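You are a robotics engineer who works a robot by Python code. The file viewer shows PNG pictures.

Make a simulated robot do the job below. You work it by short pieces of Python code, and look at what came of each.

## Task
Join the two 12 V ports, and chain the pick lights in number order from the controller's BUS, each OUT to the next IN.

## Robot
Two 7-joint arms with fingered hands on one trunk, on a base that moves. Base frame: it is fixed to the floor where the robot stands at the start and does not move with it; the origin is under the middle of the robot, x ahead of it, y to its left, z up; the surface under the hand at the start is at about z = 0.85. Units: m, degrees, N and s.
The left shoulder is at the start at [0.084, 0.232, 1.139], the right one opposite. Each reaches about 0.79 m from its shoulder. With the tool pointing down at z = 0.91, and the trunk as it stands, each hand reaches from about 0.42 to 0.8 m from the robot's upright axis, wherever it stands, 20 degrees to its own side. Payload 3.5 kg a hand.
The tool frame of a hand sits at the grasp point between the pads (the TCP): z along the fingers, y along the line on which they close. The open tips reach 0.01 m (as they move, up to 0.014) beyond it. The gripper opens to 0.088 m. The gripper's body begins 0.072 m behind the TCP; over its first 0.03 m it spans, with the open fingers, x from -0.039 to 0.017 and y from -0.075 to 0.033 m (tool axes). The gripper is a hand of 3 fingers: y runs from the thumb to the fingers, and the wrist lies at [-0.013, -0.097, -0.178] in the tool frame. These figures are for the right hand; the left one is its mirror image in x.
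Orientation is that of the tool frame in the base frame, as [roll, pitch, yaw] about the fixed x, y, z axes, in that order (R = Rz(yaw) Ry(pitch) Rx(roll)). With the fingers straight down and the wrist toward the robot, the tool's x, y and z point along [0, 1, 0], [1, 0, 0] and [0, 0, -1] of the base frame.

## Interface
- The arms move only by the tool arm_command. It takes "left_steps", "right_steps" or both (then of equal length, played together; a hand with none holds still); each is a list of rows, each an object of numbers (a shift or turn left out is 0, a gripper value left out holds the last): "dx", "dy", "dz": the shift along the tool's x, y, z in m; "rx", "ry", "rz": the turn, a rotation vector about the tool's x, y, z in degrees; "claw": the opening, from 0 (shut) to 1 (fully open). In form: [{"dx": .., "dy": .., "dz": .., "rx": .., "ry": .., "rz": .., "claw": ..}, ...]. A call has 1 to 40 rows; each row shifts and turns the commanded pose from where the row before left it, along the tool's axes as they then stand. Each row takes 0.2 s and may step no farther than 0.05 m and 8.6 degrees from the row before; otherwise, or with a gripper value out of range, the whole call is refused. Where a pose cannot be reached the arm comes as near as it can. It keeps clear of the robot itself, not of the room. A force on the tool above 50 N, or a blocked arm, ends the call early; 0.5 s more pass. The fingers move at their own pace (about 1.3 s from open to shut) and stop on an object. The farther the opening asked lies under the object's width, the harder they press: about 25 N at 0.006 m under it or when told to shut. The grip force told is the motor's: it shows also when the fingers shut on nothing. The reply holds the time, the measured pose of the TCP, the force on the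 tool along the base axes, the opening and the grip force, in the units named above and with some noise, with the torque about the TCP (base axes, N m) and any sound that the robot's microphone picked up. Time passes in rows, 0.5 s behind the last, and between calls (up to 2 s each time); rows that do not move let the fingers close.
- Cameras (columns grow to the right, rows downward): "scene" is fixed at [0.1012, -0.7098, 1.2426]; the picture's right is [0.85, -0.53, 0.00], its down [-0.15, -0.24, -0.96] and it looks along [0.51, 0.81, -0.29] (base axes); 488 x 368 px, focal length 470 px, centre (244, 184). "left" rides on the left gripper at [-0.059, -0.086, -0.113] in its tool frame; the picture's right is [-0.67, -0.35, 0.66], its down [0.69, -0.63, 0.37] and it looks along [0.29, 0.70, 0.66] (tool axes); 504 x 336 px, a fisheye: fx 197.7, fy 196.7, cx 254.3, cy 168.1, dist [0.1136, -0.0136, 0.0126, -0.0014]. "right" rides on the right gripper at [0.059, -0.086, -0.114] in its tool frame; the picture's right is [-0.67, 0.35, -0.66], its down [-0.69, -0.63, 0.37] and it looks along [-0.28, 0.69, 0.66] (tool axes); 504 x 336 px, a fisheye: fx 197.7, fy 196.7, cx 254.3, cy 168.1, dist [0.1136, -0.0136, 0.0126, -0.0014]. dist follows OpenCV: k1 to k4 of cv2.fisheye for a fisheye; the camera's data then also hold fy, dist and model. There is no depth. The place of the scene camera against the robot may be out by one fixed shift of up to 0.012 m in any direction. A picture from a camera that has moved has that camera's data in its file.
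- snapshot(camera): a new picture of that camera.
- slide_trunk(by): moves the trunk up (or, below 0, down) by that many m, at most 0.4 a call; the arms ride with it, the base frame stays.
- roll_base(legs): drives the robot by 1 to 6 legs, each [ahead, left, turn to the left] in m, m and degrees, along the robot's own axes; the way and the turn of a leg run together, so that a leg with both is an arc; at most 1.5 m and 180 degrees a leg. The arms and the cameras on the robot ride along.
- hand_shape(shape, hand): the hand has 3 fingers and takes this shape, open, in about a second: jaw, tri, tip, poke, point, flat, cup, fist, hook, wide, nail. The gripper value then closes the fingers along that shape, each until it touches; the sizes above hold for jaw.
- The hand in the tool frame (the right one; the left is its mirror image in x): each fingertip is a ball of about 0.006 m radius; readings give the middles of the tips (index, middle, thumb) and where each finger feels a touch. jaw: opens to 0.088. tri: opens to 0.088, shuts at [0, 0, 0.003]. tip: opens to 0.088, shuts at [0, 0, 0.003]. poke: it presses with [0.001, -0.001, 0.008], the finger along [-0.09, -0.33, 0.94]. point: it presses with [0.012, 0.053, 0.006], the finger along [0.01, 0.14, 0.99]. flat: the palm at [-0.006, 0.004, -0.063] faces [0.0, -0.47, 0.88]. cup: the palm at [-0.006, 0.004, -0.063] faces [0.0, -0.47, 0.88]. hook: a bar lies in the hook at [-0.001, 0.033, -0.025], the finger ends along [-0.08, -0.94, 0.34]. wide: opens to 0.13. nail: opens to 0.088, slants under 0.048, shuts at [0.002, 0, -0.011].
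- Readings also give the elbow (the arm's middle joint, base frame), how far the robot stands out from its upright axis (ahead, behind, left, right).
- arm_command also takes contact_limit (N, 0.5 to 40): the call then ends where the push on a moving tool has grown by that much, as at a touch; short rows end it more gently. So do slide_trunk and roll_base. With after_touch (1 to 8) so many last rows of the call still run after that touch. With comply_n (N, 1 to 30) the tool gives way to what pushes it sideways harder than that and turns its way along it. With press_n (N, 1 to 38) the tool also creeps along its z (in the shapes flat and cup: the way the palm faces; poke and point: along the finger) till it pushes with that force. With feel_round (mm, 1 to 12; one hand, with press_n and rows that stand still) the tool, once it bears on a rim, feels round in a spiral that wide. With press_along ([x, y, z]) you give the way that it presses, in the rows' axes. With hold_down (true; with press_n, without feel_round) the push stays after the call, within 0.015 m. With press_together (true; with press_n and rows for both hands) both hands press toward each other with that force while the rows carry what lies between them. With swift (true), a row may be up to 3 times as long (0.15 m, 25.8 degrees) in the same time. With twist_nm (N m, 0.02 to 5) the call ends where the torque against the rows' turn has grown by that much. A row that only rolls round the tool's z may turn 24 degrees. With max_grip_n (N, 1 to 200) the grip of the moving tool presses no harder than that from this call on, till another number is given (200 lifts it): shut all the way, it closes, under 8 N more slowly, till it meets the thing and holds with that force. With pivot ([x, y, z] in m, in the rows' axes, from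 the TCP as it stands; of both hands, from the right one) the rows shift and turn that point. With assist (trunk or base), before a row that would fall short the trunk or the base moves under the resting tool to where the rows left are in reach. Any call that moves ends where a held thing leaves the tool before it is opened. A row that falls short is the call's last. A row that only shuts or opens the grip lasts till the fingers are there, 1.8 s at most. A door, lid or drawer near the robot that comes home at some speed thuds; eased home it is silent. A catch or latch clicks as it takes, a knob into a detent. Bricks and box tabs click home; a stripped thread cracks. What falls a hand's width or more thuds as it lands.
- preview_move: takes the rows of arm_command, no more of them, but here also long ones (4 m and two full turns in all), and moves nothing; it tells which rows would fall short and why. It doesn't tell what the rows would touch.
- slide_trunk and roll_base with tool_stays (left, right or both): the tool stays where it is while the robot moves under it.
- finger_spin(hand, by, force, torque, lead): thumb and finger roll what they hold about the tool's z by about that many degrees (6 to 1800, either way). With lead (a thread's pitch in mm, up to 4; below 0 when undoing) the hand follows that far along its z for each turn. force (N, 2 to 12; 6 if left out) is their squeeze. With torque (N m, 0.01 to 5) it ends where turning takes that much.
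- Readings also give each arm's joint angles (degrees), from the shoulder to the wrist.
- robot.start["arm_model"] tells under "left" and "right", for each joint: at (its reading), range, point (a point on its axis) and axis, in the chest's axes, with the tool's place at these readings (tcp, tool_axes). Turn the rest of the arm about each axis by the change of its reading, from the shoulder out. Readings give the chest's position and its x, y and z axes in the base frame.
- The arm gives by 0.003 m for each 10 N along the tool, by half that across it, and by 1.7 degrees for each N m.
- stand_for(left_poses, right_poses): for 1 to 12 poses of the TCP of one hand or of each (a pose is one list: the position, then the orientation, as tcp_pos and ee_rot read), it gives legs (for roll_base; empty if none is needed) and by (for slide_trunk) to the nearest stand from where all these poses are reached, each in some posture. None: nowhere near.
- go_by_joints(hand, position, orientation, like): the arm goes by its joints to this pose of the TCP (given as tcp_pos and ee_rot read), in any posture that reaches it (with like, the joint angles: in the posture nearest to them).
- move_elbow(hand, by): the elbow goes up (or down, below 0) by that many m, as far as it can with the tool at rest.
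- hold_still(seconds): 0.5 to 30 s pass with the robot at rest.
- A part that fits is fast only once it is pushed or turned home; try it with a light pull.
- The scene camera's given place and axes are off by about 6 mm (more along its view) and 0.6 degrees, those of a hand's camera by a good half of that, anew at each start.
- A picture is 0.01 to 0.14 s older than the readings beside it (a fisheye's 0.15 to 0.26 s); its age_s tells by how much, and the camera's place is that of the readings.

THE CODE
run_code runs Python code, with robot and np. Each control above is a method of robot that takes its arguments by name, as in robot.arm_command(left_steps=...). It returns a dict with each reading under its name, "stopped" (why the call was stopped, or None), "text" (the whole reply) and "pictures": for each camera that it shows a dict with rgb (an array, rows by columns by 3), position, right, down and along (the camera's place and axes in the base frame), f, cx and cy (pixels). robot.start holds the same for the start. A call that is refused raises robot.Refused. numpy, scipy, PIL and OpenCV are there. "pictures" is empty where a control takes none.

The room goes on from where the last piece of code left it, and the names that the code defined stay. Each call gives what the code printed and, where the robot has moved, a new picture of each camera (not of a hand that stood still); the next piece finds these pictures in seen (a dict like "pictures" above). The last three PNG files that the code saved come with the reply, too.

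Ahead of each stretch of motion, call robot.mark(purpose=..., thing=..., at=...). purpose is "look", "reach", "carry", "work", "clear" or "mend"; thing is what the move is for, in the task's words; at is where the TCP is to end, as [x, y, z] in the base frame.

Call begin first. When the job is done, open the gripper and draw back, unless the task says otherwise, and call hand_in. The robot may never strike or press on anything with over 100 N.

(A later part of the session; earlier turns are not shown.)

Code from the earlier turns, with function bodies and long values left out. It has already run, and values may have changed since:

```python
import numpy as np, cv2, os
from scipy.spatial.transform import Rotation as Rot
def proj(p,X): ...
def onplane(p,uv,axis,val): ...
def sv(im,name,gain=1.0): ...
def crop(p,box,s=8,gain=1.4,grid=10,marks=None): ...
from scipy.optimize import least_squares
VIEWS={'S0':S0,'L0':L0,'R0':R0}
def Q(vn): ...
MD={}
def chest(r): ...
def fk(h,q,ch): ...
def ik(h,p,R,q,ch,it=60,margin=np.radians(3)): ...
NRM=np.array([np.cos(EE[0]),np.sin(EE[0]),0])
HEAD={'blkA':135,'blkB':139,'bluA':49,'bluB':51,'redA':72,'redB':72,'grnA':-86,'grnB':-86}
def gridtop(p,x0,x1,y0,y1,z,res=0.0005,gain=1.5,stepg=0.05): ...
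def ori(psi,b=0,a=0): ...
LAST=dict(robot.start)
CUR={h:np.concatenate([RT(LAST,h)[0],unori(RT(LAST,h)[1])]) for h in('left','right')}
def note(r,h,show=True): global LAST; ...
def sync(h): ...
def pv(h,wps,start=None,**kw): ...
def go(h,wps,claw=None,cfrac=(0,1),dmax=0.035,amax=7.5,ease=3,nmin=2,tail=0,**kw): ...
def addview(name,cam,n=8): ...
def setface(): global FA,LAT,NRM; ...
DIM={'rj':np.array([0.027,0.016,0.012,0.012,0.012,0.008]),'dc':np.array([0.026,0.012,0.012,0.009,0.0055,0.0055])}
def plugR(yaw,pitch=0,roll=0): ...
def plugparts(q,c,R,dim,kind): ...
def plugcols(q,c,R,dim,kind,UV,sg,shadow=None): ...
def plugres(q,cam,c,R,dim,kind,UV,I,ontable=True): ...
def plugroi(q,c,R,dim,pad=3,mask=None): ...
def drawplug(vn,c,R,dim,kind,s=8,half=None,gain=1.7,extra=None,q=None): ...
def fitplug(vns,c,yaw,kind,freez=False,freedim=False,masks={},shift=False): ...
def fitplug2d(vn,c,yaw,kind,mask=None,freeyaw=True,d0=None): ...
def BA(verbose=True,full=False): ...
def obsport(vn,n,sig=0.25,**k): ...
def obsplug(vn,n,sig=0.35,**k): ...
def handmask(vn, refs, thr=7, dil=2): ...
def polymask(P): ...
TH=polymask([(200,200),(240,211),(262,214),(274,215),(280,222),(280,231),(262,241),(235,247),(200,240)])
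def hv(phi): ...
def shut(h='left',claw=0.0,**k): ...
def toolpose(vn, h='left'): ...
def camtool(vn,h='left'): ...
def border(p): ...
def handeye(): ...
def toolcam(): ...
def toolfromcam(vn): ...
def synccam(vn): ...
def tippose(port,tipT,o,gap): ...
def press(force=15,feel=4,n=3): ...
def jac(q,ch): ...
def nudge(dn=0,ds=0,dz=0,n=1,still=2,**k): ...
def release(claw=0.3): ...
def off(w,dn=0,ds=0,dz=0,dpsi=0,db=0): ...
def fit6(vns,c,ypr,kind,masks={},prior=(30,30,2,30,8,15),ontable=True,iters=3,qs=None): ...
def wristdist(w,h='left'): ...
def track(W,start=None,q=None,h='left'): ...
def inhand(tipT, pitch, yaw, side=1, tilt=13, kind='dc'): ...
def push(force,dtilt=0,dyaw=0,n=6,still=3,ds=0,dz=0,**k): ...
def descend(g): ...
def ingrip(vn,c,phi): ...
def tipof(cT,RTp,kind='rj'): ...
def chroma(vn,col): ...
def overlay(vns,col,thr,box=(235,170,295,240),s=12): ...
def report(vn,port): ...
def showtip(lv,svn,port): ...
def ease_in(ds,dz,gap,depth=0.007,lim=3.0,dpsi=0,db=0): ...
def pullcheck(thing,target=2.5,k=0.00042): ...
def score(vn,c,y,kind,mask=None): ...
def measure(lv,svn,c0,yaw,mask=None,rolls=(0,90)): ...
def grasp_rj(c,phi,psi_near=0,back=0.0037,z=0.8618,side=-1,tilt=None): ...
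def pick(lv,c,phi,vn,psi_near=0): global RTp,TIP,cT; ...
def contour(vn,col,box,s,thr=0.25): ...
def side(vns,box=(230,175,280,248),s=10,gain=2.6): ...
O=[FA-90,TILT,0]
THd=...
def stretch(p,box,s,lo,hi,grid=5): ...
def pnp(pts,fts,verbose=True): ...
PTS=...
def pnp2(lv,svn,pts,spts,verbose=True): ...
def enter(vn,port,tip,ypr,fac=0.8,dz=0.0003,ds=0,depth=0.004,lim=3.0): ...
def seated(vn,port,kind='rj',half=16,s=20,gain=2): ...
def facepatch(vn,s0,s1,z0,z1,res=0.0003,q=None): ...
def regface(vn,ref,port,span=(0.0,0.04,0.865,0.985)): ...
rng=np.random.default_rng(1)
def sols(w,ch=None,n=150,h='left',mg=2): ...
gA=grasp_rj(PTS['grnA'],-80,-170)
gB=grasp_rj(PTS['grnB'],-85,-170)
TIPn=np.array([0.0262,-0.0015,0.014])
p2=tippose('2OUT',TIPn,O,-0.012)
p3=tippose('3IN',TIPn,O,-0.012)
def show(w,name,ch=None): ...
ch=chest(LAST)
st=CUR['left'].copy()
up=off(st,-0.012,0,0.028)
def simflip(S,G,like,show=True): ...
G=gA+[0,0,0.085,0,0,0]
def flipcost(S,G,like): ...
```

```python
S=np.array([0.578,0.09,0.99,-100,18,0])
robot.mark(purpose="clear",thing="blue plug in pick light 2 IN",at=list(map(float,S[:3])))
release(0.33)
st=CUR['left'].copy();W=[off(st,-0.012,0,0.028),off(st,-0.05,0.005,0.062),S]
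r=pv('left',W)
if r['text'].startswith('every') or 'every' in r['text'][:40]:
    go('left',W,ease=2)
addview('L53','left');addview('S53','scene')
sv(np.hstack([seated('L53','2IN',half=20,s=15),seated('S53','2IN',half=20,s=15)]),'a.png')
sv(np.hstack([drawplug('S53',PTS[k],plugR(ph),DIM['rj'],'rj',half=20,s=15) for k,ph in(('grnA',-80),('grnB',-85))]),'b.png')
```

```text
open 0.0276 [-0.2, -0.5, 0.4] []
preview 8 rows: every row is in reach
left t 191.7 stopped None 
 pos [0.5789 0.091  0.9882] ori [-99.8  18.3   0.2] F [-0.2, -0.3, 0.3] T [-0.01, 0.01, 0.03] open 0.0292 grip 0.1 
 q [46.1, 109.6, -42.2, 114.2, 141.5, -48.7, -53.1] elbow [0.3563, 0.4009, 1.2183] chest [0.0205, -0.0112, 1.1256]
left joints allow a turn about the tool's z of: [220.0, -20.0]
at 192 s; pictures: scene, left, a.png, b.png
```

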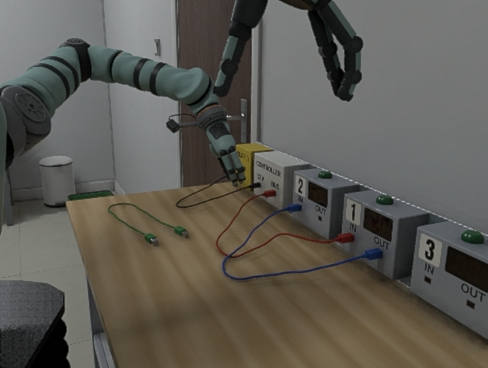

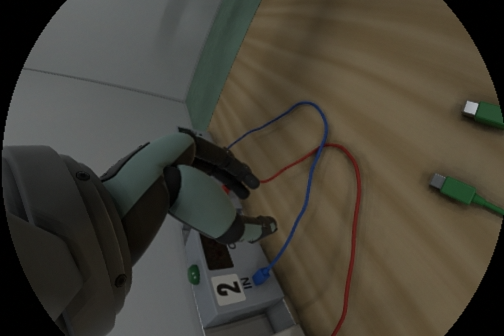

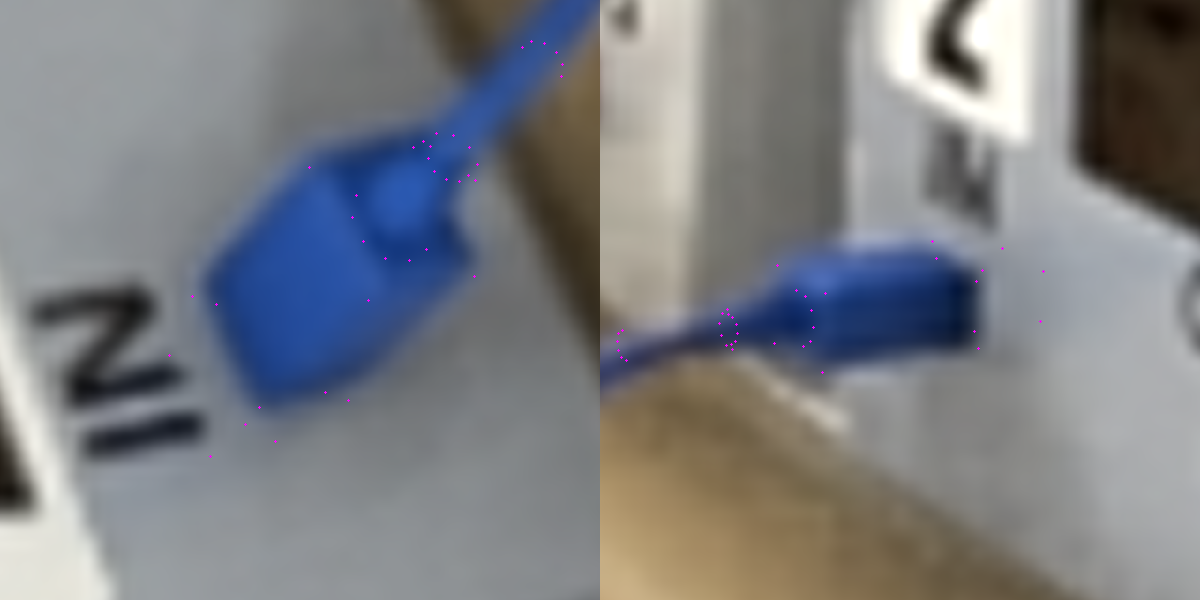

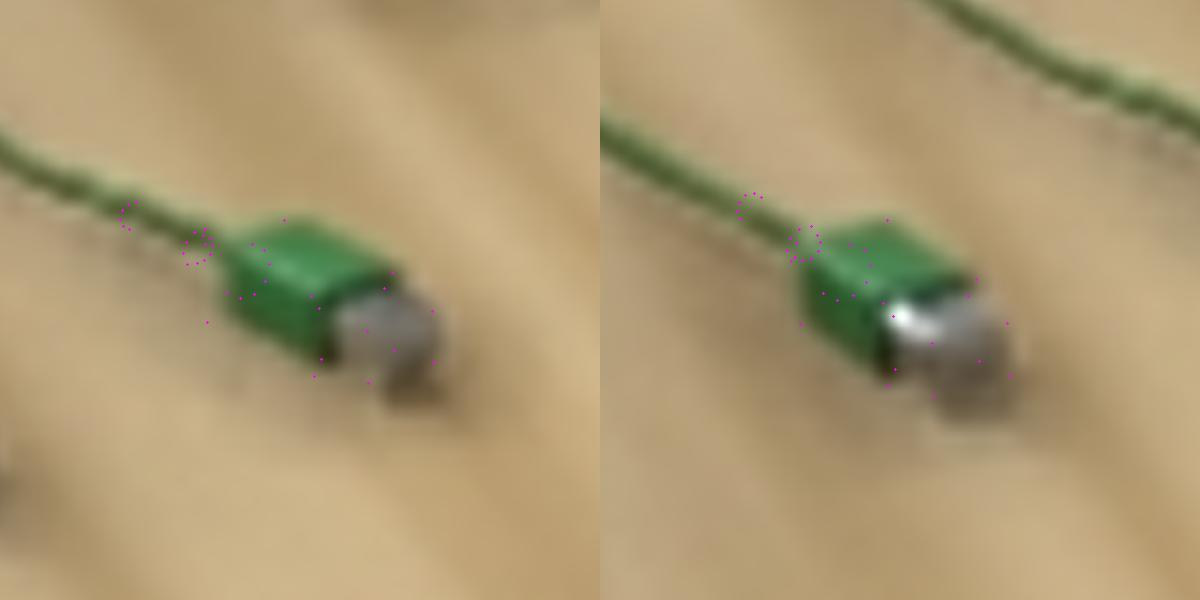

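```python
mA=measure('L53','S53',PTS['grnA'],-80,None,rolls=(0,90));mB=measure('L53','S53',PTS['grnB'],-85,None,rolls=(0,90))
ims=[]
for m in (mA,mB):
    c,y=m[0];ims.append(np.hstack([drawplug(v,c,plugR(*y),DIM['rj'],'rj',half=h,s=s) for v,h,s in(('L53',40,7),('S53',20,14))]))
sv(np.vstack(ims),'a.png')
```

```text
roll 0 [0.4971 0.1806 0.8564] [-83.9  -2.2   4.7] 5.14 5.68
roll 90 [0.4972 0.1807 0.8569] [-83.6  -4.  104. ] 5.85 6.18
roll 0 [0.4253 0.1761 0.8562] [-85.3   0.5   6.8] 8.98 8.31
roll 90 [0.4238 0.176  0.8547] [-87.1   1.   84.3] 9.96 9.57
at 192 s; pictures: a.png
```

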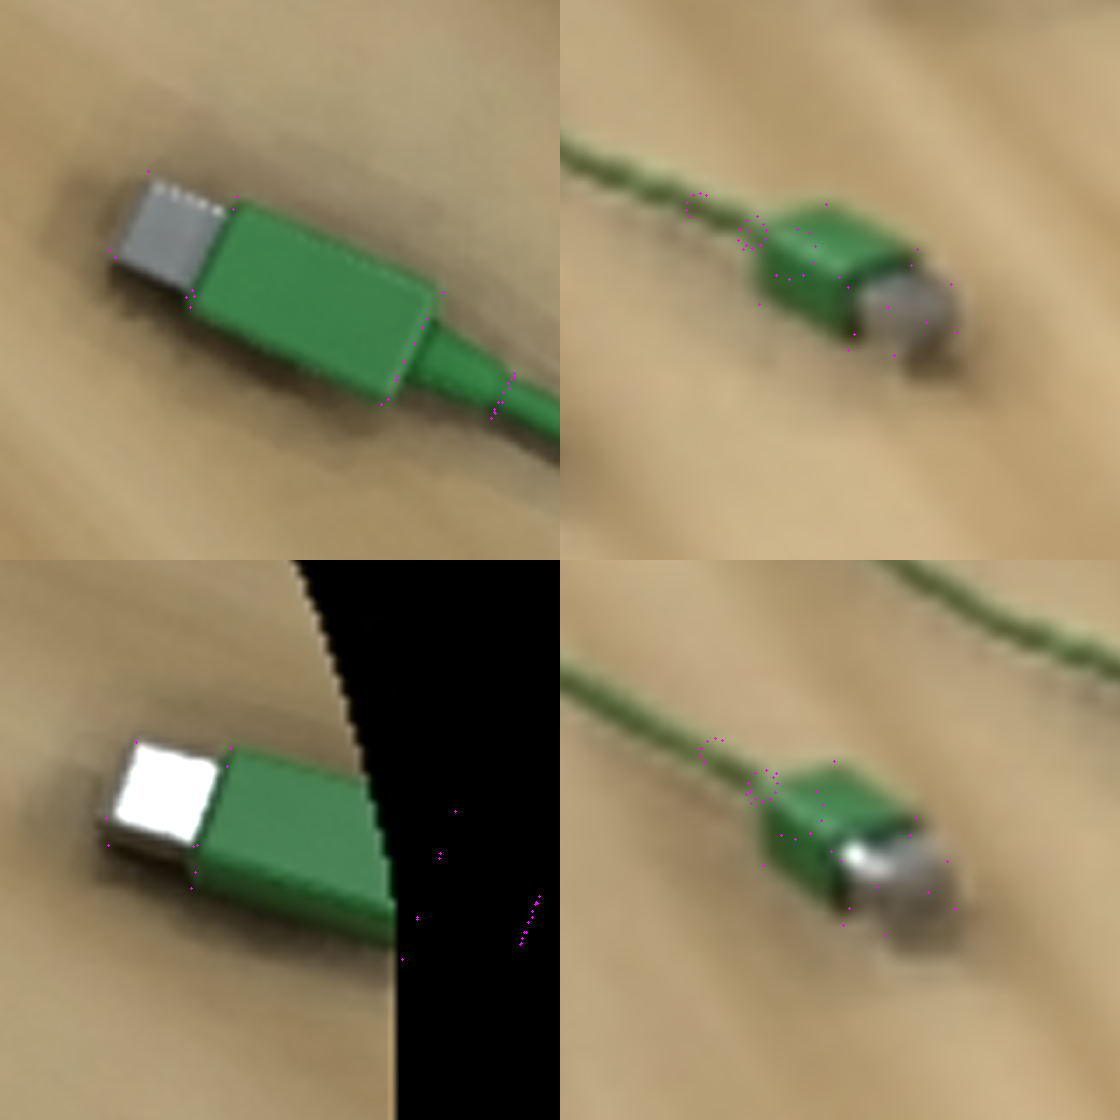

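```python
cA,yA=mA[0];gA=grasp_rj(cA,yA[0],-170);G=gA+[0,0,0.072,0,0,0]
qg,e=ik('left',G[:3],ori(*G[3:]),np.radians([50,105,-55,105,-72,102,4]),chest(LAST));print(np.degrees(qg).round(),e)
rpy=Rot.from_matrix(ori(*G[3:])).as_euler('xyz',degrees=True)
robot.mark(purpose="reach",thing="first plug of the green cable",at=list(map(float,gA[:3])))
r=robot.go_by_joints(hand='left',position=list(map(float,G[:3])),orientation=list(map(float,rpy)),like=list(map(float,np.degrees(qg))))
CUR['left']=G.copy();note(r,'left');sync('left');print(CUR['left'])
if not r['stopped'] and np.linalg.norm(CUR['left'][:3]-G[:3])<0.01:
    H=gA+[0,0,0.035,0,0,0];r=pv('left',[H])
    if 'every' in r['text'][:40]: go('left',[H],ease=2)
addview('L54','left');addview('S54','scene')
m=measure('L54','S54',cA,yA[0],TH,rolls=(0,));c,y=m[0]
sv(np.hstack([drawplug(v,c,plugR(*y),DIM['rj'],'rj',half=h,s=s) for v,h,s in(('L54',30,10),('S54',20,15))]),'a.png')
```

```text
[ 49. 106. -56. 103. -73. 105.   1.] 1.3126563607527062e-05
left t 195.5 stopped None 
 pos [0.497  0.1853 0.9337] ori [-173.8   18.     0.1] F [0.5, 0.1, 0.3] T [0.0, 0.02, 0.0] open 0.0292 grip 0.1 
 q [48.9, 107.1, -55.9, 104.0, -72.1, 104.7, 0.9] elbow [0.3607, 0.3974, 1.2016] chest [0.0213, -0.0098, 1.1244]
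[   0.497         0.1853        0.9337     -173.8          18.00000075    0.1       ]
preview 3 rows: every row is in reach
left t 196.5 stopped None 
 pos [0.4957 0.1826 0.8973] ori [-173.8   18.    -0. ] F [-0.1, 0.3, 0.9] T [0.0, -0.05, 0.0] open 0.0292 grip 0.2 
 q [46.2, 103.9, -57.5, 103.3, -72.3, 99.6, 1.7] elbow [0.3732, 0.3965, 1.1852] chest [0.0213, -0.0097, 1.1244]
left joints allow a turn about the tool's z of: [130.0, -130.0]
roll 0 [0.496  0.1816 0.857 ] [-83.4  -2.5   1.4] 5.65 6.39
at 196 s; pictures: scene, left, a.png
```

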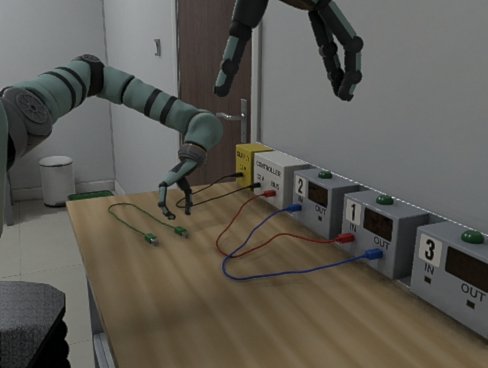

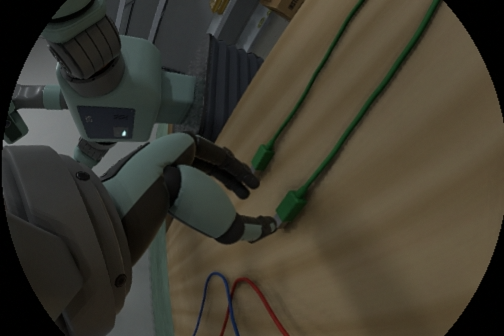

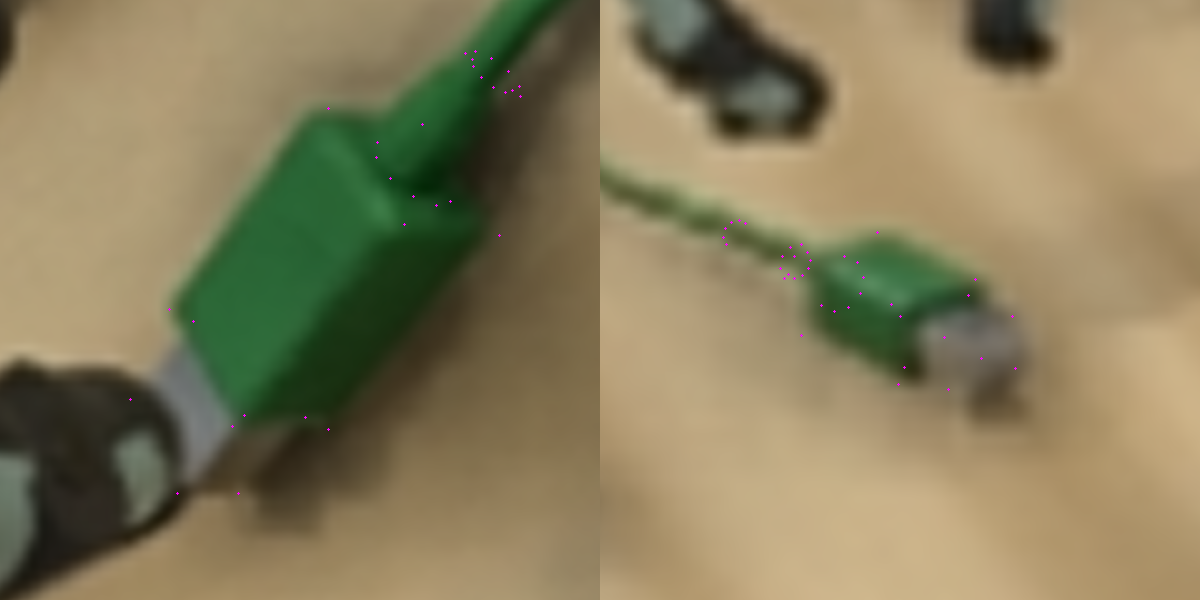

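```python
q=Q('L54');u=proj(q,c+0.004*plugR(*y)[:,0]);b0=np.array([int(u[0])-30,int(u[1])-30])
L_,W_,H_=DIM['rj'][:3];rr=0.0005
cor={(-1,-1,1):(312,112),(-1,1,1):(392,222),(-1,1,-1):(487,222),(1,-1,1):(172,305),(1,1,1):(245,425),(1,1,-1):(322,415)}
def pnpc(q,cor,b0,s,c,yaw,zs=0.01):
    def f(x):
        R=plugR(x[3]);return np.concatenate([(proj(q,x[:3]+R@(np.array(k)*(np.array([L_,W_,H_])/2-rr)))-(b0+np.array(v)/s))/0.5 for k,v in cor.items()]+[[(x[2]-0.8565)/zs]])
    r=least_squares(f,[*c,yaw],x_scale=[1e-3]*3+[1]);return r.x,r.fun.round(1)
print(pnpc(q,cor,b0,10,c,y[0]));print(pnpc(q,cor,b0,10,c,y[0],0.0005))
print(toolfromcam('L54')[0],LAST['left_tcp_pos'])
```

```text
(array([  0.49667384,   0.18323194,   0.85935451, -82.73424312]), array([ 1.1, -0.2,  0.1, -0.5, -0.7,  0.3,  0.3,  1.1, -1.8, -1. ,  1. ,  0.3,  0.3]))
(array([  0.49510113,   0.18108564,   0.85670265, -82.45015636]), array([ 1.1,  0.5, -0.1, -0.4, -1.4,  0.4,  0.9,  1.2, -1.3, -1.5,  1.2, -0.1,  0.4]))
[0.49482087 0.18363443 0.897783  ] [0.4957, 0.1826, 0.8973]
at 196 s; pictures: none, as the robot has not moved
```

```python
cA=np.array([0.4956,0.1814,0.8566]);phiA=-83.0
robot.mark(purpose="reach",thing="first plug of the green cable",at=list(map(float,grasp_rj(cA,phiA,-170)[:3])))
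ok=pick('L54',cA,phiA,'L55',-170);print(ok)
addview('S55','scene')
sv(np.hstack([crop(VIEWS['L55'],(225,160,295,245),s=9,gain=2.4),np.pad(crop(VIEWS['S55'],(155,205,205,250),s=14,gain=1.8),((0,765-630),(0,0),(0,0)))]),'a.png')
```

```text
left t 198.4 stopped None 
 pos [0.4971 0.1852 0.8621] ori [-173.5   18.1   -0.1] F [0.1, -0.3, 0.1] T [0.01, -0.01, -0.02] open 0.0292 grip 0.0 
 q [43.5, 100.6, -58.9, 101.4, -72.6, 95.2, 1.8] elbow [0.3814, 0.3949, 1.1667] chest [0.0215, -0.0097, 1.1244]
left joints allow a turn about the tool's z of: [150.0, -130.0]
left t 200.3 stopped None 
 pos [0.4968 0.1841 0.8637] ori [-173.4   18.1   -0.1] F [-0.5, -0.5, 4.5] T [-0.02, 0.09, 0.01] open 0.0069 grip 24.9 
 q [43.5, 100.6, -58.9, 101.4, -72.6, 95.2, 1.8] elbow [0.3814, 0.3949, 1.1667] chest [0.0208, -0.01, 1.1244]
left_mean force: [0.08, -0.06, 0.68] |left_touch: [[-0.0055, 0.0057, 0.0046], [0.0083, 0.0066, 0.003], [0.0, -0.01, 0.0019]] |left joints allow a turn about the tool's z of: [150.0, -130.0]
[[-0.0058, 0.0077, 0.0039], [0.0087, 0.0094, 0.0032], [-0.0005, -0.0131, 0.0022]]
from table [0.0021 0.0019 0.0071] [0.0262 0.0018 0.0149]
True
at 200 s; pictures: scene, left, a.png
```

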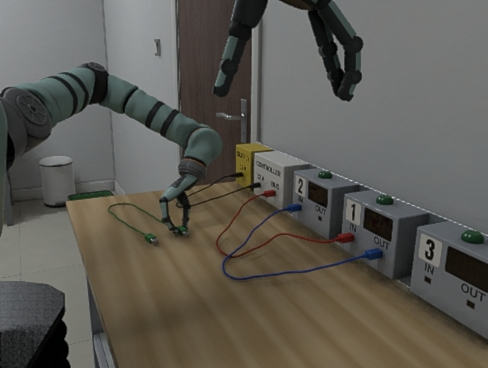

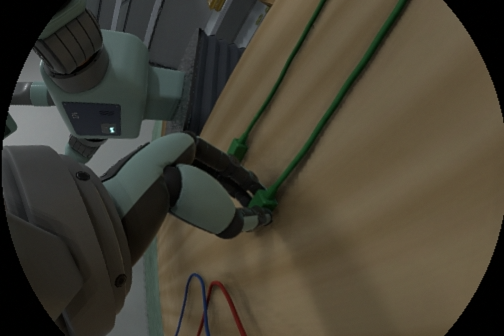

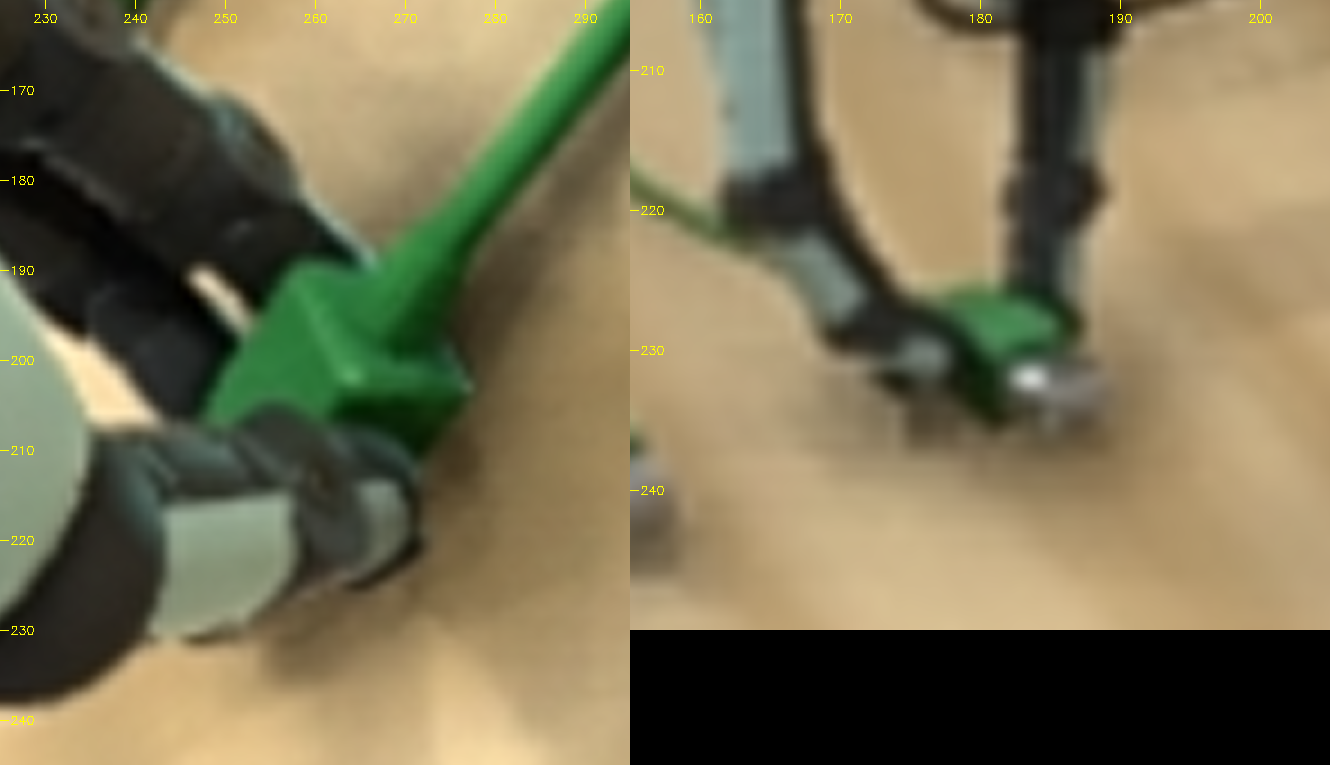

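```python
im=gridtop(Q('S53'),0.30,0.85,-0.40,0.55,0.853,res=0.0008,gain=1.6)
sv(im,'a.png')
print({k:PTS[k].round(3) for k in('bluA0','bluB0','bluB1','redA0','redB0','redA1','redB1')},HEAD)
```

```text
{'bluA0': array([ 0.576, -0.076,  0.856]), 'bluB0': array([ 0.586, -0.153,  0.856]), 'bluB1': array([ 0.587, -0.152,  0.856]), 'redA0': array([0.717, 0.312, 0.856]), 'redB0': array([0.649, 0.333, 0.856]), 'redA1': array([0.692, 0.198, 0.856]), 'redB1': array([0.629, 0.218, 0.856])} {'blkA': 138.5, 'blkB': 138.5, 'bluA': np.float64(35.412413539995335), 'bluB': np.float64(48.29157367509465), 'redA': np.float64(82.87518398383719), 'redB': np.float64(82.5990928635327), 'grnA': -85, 'grnB': -84.5}
at 200 s; pictures: a.png
```

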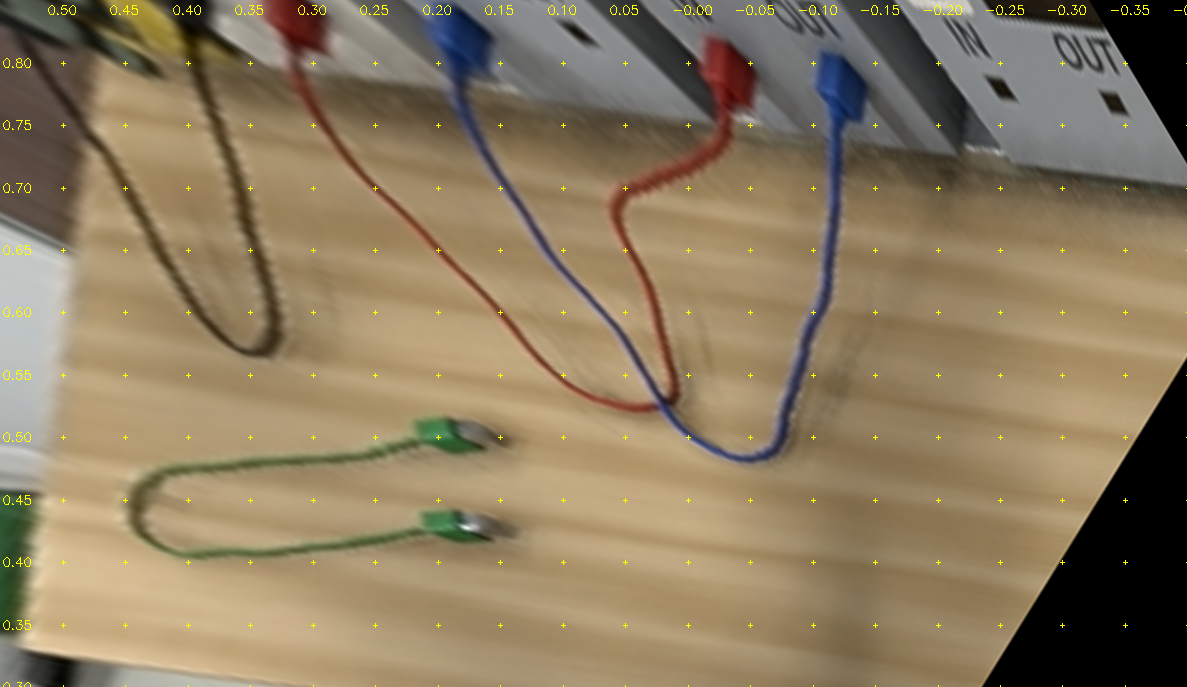

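```python
def ray(q,uv):
    a=onplane(q,uv,2,0.85);d=a-q['position'];return q['position'],d/np.linalg.norm(d)
def cordpts(vn,col):
    im=VIEWS[vn]['rgb'].astype(float);R_,G_,B_=im[...,0],im[...,1],im[...,2]
    m={'r':(R_>1.9*G_)&(R_>45),'b':(B_>1.5*R_)&(B_>40),'g':(G_>1.25*R_)&(G_>1.25*B_)&(G_>35)}[col];return m
from scipy.ndimage import distance_transform_edt
def tri_cord(lv,svn,col,uvs):
    D=distance_transform_edt(~cordpts(lv,col))-distance_transform_edt(cordpts(lv,col));ql=Q(lv);out=[]
    for uv in uvs:
        zs=np.arange(0.851,0.93,0.001);X=np.array([onplane(Q(svn),uv,2,z) for z in zs]);u=proj(ql,X)
        ok=(u[:,0]>0)&(u[:,0]<503)&(u[:,1]>0)&(u[:,1]<335);d=np.where(ok,D[np.clip(u[:,1].round().astype(int),0,335),np.clip(u[:,0].round().astype(int),0,503)],99)
        k=np.argmin(d);out.append((X[k].round(3),round(d[k],1)))
    return out
print('red',tri_cord('L51','S51','r',[(320,241),(300,238),(284,234),(265,244),(248,252),(232,257),(218,246)]))
print('red',tri_cord('L53','S53','r',[(284,234),(265,244),(248,252),(232,257),(218,246),(224,231),(236,215),(247,200)]))
print('blue',tri_cord('L53','S53','b',[(275,213),(260,224),(245,238),(232,251),(222,268),(236,278)]))
ft=np.array(LAST['left_fingertips']);TIP=np.array([0.0262,((ft[0,1]+ft[1,1])/2+ft[2,1])/2,0.0145]);print(TIP)
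st=CUR['left'].copy();E=tippose('2OUT',TIP,O,0.013)
W=[st+[0.002,-0.004,0.03,2,0,0],[0.56,0.09,0.95,-140,18,0],off(E,-0.035,0.006,0.022,-4),E]
pv('left',W);print(track(W)[::2],E)
```

```text
Traceback (most recent call last):
  File "code2", line 31, in onplane
    d=ray(p,uv); t=(val-p['position'][axis])/d[axis]; return p['position']+t*d
  File "code108", line 2, in ray
    a=onplane(q,uv,2,0.85);d=a-q['position'];return q['position'],d/np.linalg.norm(d)
  File "code2", line 31, in onplane
    d=ray(p,uv); t=(val-p['position'][axis])/d[axis]; return p['position']+t*d
  File "code108", line 2, in ray
    a=onplane(q,uv,2,0.85);d=a-q['position'];return q['position'],d/np.linalg.norm(d)
RecursionError: maximum recursion depth exceeded
at 200 s; pictures: none, as the robot has not moved
```

```python
import linecache,ast
src=''.join(linecache.getlines('code2'))
for n in ast.parse(src).body:
    if isinstance(n,ast.FunctionDef) and n.name=='ray':
        seg=ast.get_source_segment(src,n);print(seg);exec(seg,globals())
# were there later redefinitions?
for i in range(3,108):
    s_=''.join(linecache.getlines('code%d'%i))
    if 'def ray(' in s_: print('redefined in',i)
print(onplane(Q('S53'),proj(Q('S53'),np.array([0.5,0.1,0.86])),2,0.86),onplane(Q('L53'),proj(Q('L53'),np.array([0.5,0.1,0.86])),2,0.86))
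print('red',tri_cord('L51','S51','r',[(320,241),(300,238),(284,234),(265,244),(248,252),(232,257),(218,246)]))
print('red',tri_cord('L53','S53','r',[(284,234),(265,244),(248,252),(232,257),(218,246),(224,231),(236,215),(247,200)]))
print('blue',tri_cord('L53','S53','b',[(275,213),(260,224),(245,238),(232,251),(222,268),(236,278)]))
ft=np.array(LAST['left_fingertips']);TIP=np.array([0.0262,((ft[0,1]+ft[1,1])/2+ft[2,1])/2,0.0145]);print(TIP)
st=CUR['left'].copy();E=tippose('2OUT',TIP,O,0.013)
W=[st+[0.002,-0.004,0.03,2,0,0],[0.56,0.09,0.95,-140,18,0],off(E,-0.035,0.006,0.022,-4),E]
pv('left',W);print(track(W)[::2],E)
```

```text
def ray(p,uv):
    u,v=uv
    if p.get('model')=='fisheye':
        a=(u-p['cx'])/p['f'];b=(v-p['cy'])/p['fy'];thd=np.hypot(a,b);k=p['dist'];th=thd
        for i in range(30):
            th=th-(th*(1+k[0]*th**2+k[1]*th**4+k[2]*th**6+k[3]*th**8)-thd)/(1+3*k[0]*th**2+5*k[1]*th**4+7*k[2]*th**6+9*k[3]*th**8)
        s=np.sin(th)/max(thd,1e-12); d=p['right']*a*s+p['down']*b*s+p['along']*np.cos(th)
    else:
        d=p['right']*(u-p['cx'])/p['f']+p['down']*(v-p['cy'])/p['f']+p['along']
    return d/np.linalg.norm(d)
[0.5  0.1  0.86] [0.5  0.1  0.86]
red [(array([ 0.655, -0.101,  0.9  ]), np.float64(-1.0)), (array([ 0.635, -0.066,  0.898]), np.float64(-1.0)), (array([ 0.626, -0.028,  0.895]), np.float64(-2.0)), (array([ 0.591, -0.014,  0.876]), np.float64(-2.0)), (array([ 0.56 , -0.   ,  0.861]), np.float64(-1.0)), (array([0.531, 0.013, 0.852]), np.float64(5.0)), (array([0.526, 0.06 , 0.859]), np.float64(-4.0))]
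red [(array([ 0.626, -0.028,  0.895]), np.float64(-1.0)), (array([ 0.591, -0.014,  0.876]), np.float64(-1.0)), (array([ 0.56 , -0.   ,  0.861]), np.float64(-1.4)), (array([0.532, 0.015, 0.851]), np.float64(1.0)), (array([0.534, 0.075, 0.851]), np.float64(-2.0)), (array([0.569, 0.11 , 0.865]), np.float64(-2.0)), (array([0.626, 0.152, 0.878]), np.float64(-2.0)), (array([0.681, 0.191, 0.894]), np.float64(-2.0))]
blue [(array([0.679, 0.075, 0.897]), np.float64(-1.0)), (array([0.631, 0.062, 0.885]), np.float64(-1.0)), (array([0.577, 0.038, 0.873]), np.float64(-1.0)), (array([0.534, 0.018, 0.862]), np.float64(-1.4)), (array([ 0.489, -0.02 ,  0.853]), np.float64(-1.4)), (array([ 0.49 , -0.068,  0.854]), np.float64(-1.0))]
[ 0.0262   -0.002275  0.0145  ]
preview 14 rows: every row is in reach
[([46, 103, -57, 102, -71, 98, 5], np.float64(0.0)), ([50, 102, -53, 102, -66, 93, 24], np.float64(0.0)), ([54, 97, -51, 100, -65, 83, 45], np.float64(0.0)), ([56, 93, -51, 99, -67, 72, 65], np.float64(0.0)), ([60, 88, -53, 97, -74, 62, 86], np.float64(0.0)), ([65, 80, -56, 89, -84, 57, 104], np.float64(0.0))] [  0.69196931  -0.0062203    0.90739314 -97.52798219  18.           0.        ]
at 200 s; pictures: scene
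```

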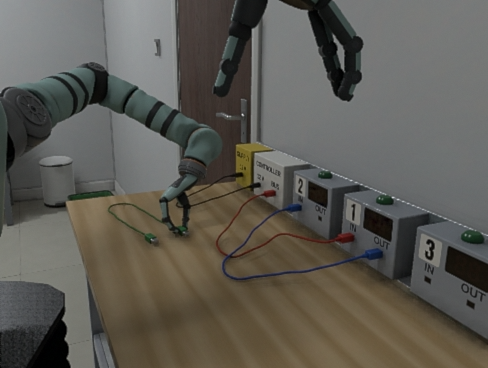

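```python
W=[st+[0.002,-0.004,0.03,2,0,0],[0.565,0.09,0.94,-138,18,0],off(E,-0.03,0.008,0.02,-5),E]
robot.mark(purpose="carry",thing="first plug of the green cable to pick light 2 OUT",at=list(map(float,E[:3])))
r=pv('left',W,dmax=0.025,amax=6)
if 'every' in r['text'][:40]: go('left',W,dmax=0.025,amax=6)
addview('L56','left');addview('S56','scene');print(LAST['left_fingertips'])
report('L56','2OUT')
sv(showtip('L56','S56','2OUT'),'a.png')
sv(np.hstack([crop(VIEWS['L56'],(230,170,290,240),s=11,gain=2.6),np.pad(crop(VIEWS['S56'],(290,195,335,235),s=16,gain=2.0),((0,770-640),(0,0),(0,0)))]),'b.png')
```

```text
preview 17 rows: every row is in reach
left t 204.7 stopped None 
 pos [ 0.6914 -0.0052  0.9049] ori [-97.6  18.1   0.2] F [-0.5, -0.1, 0.1] T [0.02, -0.04, -0.03] open 0.0058 grip 25.0 
 q [64.6, 75.5, -56.6, 82.9, -86.3, 56.1, 103.9] elbow [0.4578, 0.2996, 1.1086] chest [0.0214, -0.0107, 1.1239]
left_touch: [[-0.0056, 0.0054, 0.0043], [0.0086, 0.0051, 0.0044], [-0.0019, -0.0108, 0.0027]] |left joints allow a turn about the tool's z of: [260.0, -20.0]
[[-0.0058, 0.0077, 0.0039], [0.0088, 0.0096, 0.0043], [-0.0006, -0.014, 0.0019]]
tip-port n,s,z mm: cam [-13.1   0.   -2.6] reading [-13.7   1.   -2.4] [-97.6  18.1   0.3]
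at 205 s; pictures: scene, left, a.png, b.png
```

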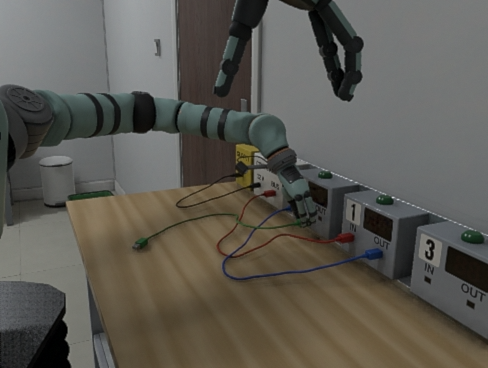

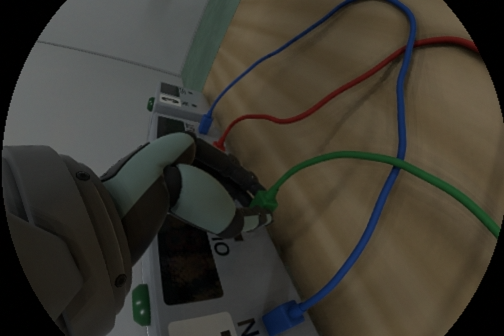

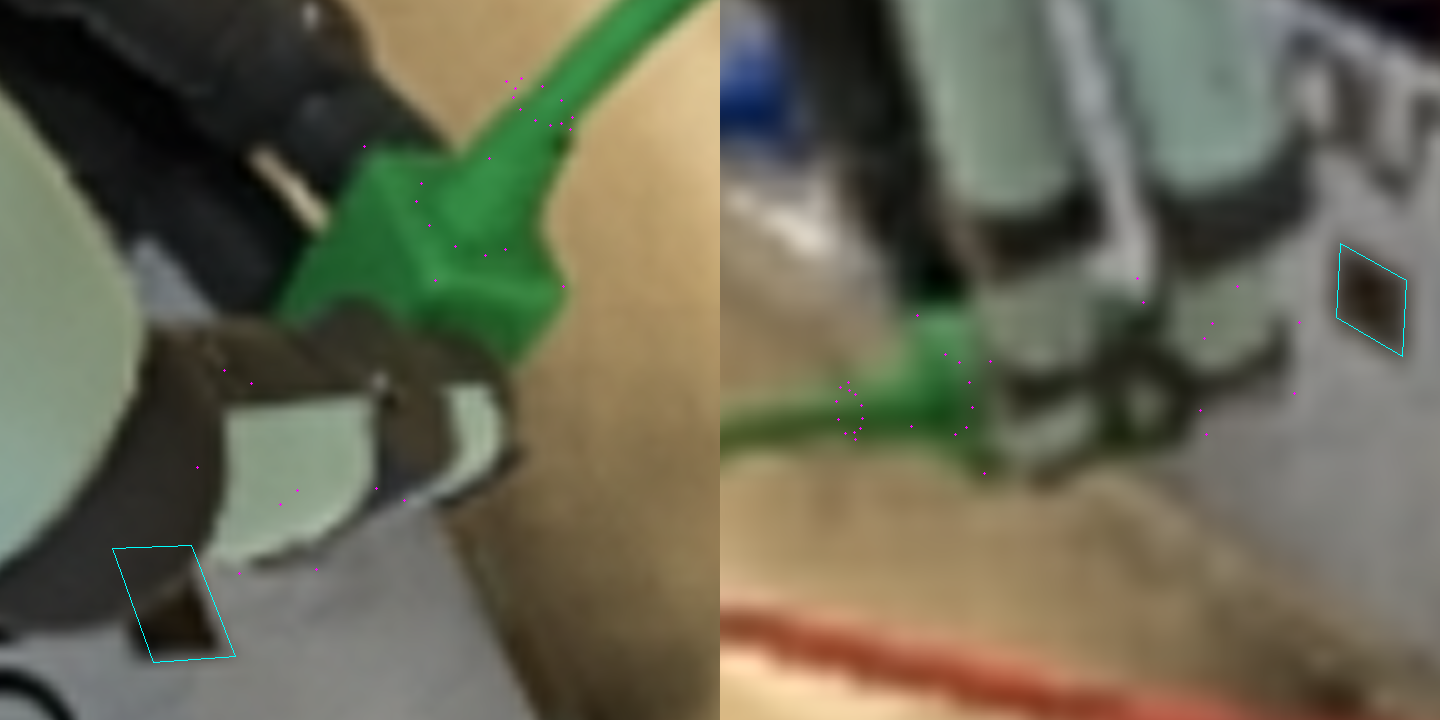

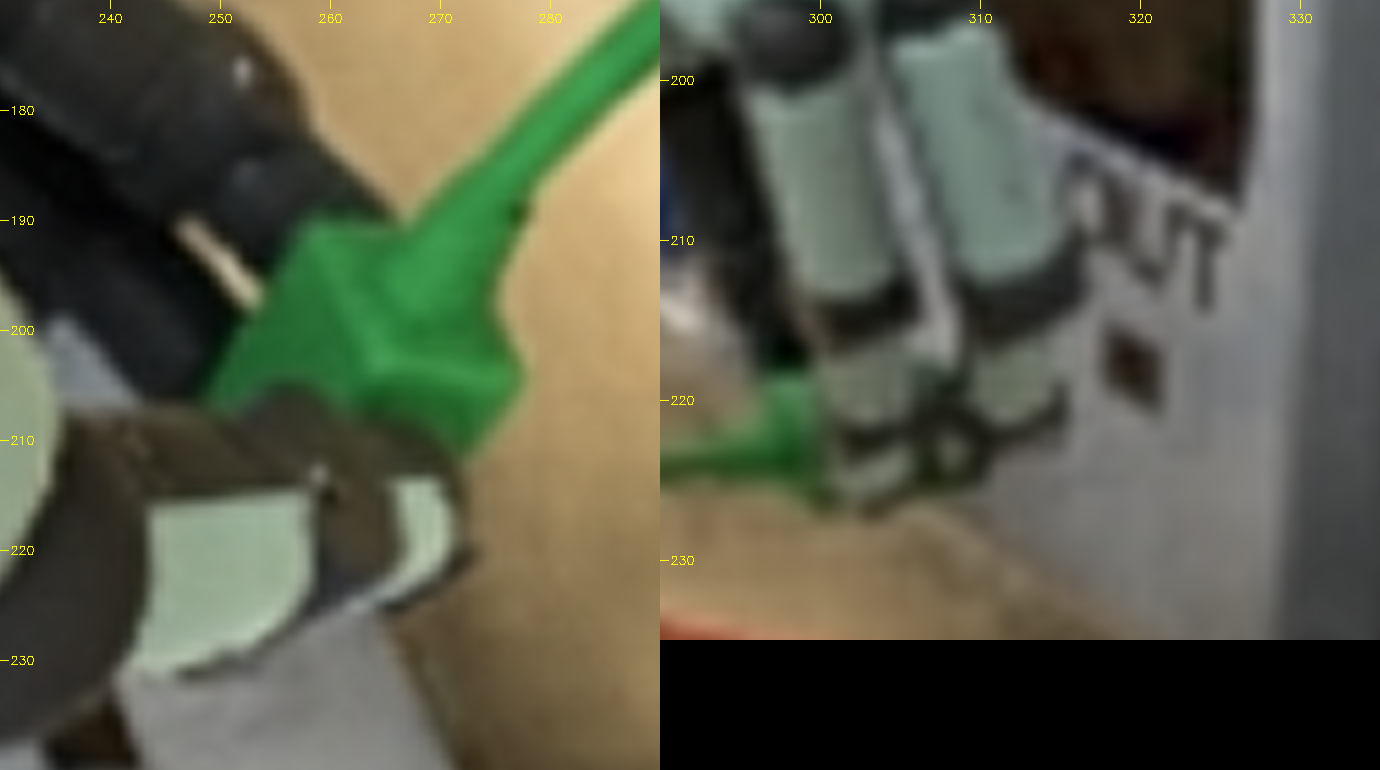

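```python
obsport('L56','2OUT',mask=THd);obsport('S56','2OUT')
CC,DD,PTS,EE=BA(False);setface();print(DD['L56'].round(4),PTS['2OUT'].round(4))
print(regface('L56','L43','2IN') if False else '')
c_,R_,t_,ypr=pnp2('L56','S56',{'tl':(264.3,202.8),'bl':(277.2,204.4),'tr':(257.9,190.6),'boot':(275.8,186.3)},{'br':(300.0,226.3)})
cT,RTp,TIP=c_,R_,t_
report('L56','2OUT')
sv(showtip('L56','S56','2OUT'),'a.png')
sv(np.hstack([stretch(VIEWS['S56'],(300,210,325,232),28,30,120),np.pad(stretch(VIEWS['L56'],(228,222,262,250),22,5,90),((0,0),(0,0),(0,0)))]),'b.png')
```

```text
L56 2OUT [237.2 234.8] off [-1.07 -0.37] rms 1.0
S56 2OUT [319.6 218. ] off [0.06 0.06] rms 8.6
[ 0.0005  0.0002 -0.     -0.0004  0.0011 -0.0004] [ 0.7343 -0.0096  0.9018]

centre [ 1.5 -2.7  5.7] yaw(left+),pitch(down+),roll [-1.6 -1.2  2. ] tip [25.8 -2.  13. ] res [ 0.6  0.5 -1.  -0.5  0.9 -0.8 -0.7  0.7 -0.9  0.2 -0.   1.6 -0.2  0.4]
tip-port n,s,z mm: cam [-14.1   0.2  -2. ] reading [-14.6   0.8  -1.3] [-97.6  18.    0.3]
at 205 s; pictures: a.png, b.png
```

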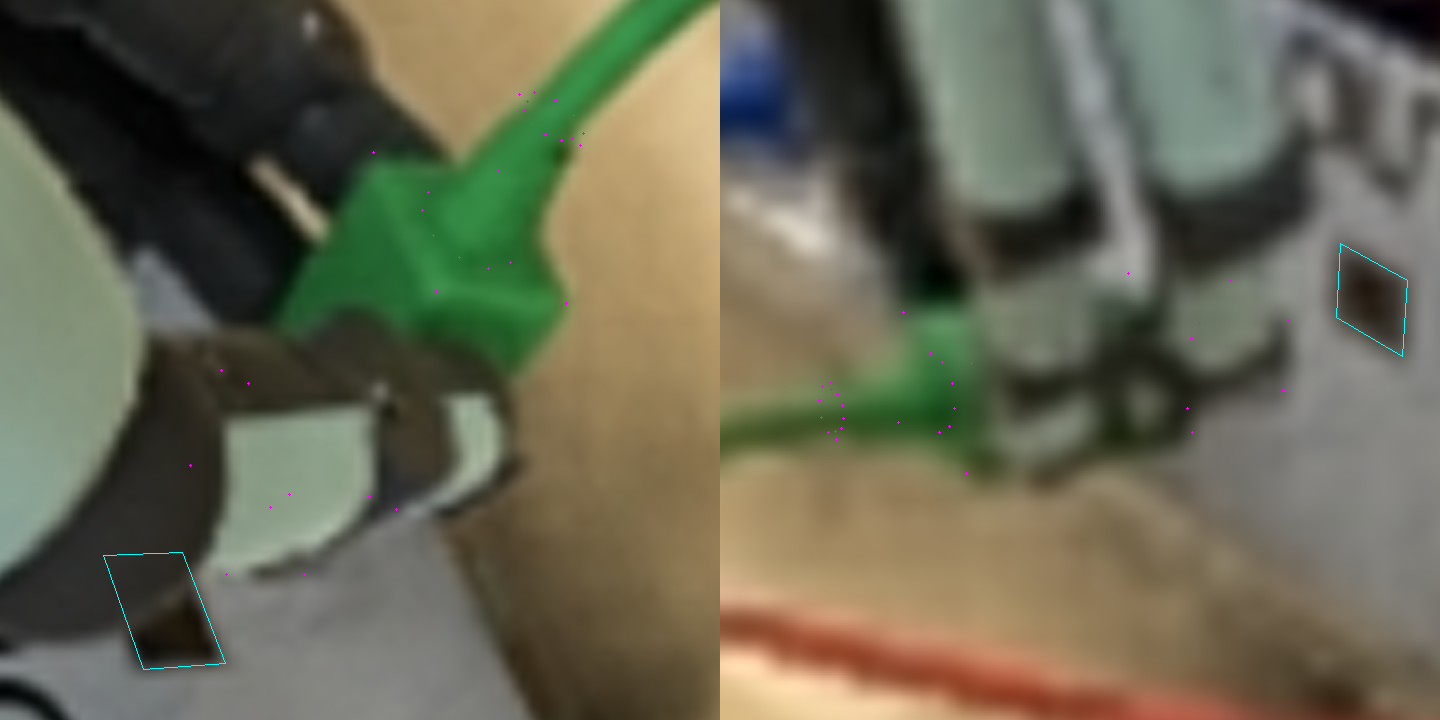

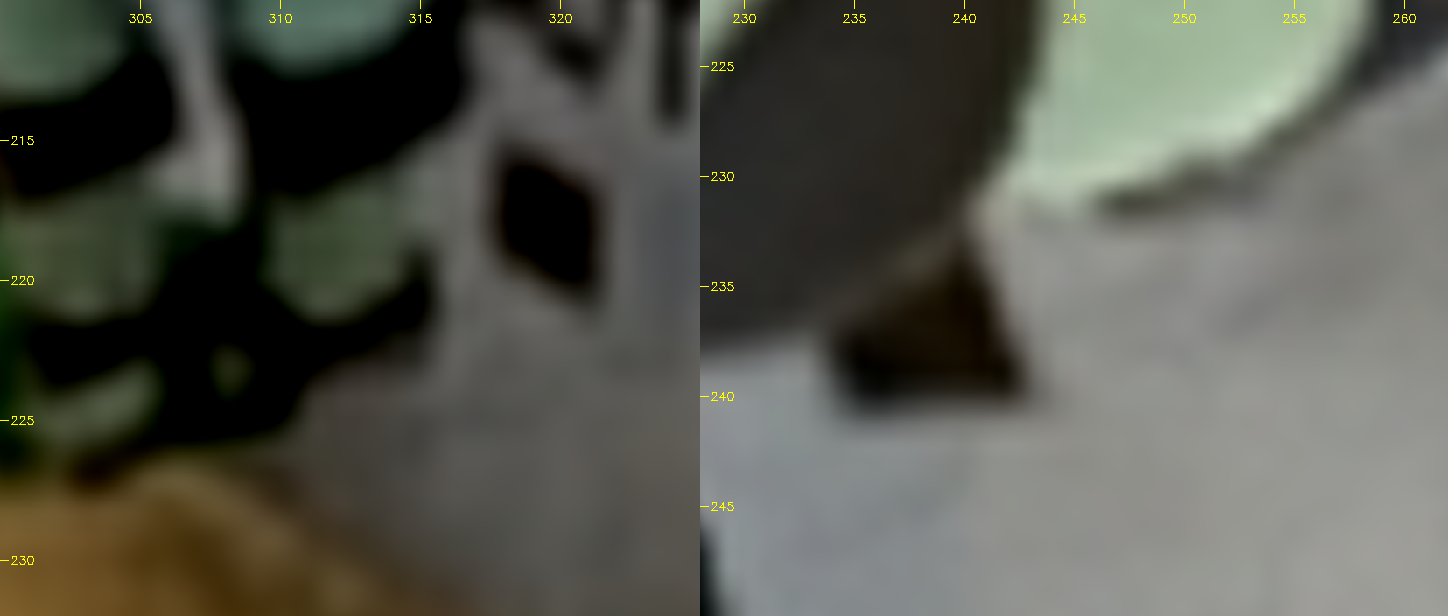

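```python
c_,R_,t_,ypr=pnp2('L56','S56',{'tl':(264.3,202.8),'bl':(277.2,204.4),'tr':(257.9,190.6),'boot':(275.8,186.3)},{'br':(300.0,226.3),'tipbr':(315.3,223.0)})
cT,RTp,TIP=c_,R_,t_
report('L56','2OUT')
robot.mark(purpose="work",thing="green plug into pick light 2 OUT",at=list(map(float,tippose('2OUT',TIP,O,-0.0118)[:3])))
r=enter('L56','2OUT',TIP,ypr*np.array([1,0.5,0.3]))
addview('L57','left');addview('S57','scene');report('L57','2OUT')
sv(showtip('L57','S57','2OUT'),'a.png')
```

```text
centre [ 1.4 -2.5  6. ] yaw(left+),pitch(down+),roll [-2.  -0.2  2.2] tip [25.5 -1.6 13.7] res [ 0.5  0.7 -0.8 -0.6  1.  -0.7 -0.8  0.8 -1.   0.4 -0.1 -0.2  0.2  1.5 -0.   0.4]
tip-port n,s,z mm: cam [-14.1  -0.1  -2.8] reading [-14.5   0.5  -2. ] [-97.6  18.    0.3]
ori [-95.7  17.9  -0.6]
t 206.9 stop stopped in row 9 ( of 10 tip [-2.4  1.5  0.3] F [-0.8 -0.7  0.1] grip 24.8 [[-0.0058, 0.0077, 0.0039], [0.0088, 0.008, 0.0044], [-0.0017, -0.0138, 0.0025]] []
tip-port n,s,z mm: cam [-2.6  1.6  1.2] reading [-2.5  1.5  0.4] [-95.3  17.8  -1. ]
at 207 s; pictures: scene, left, a.png
```

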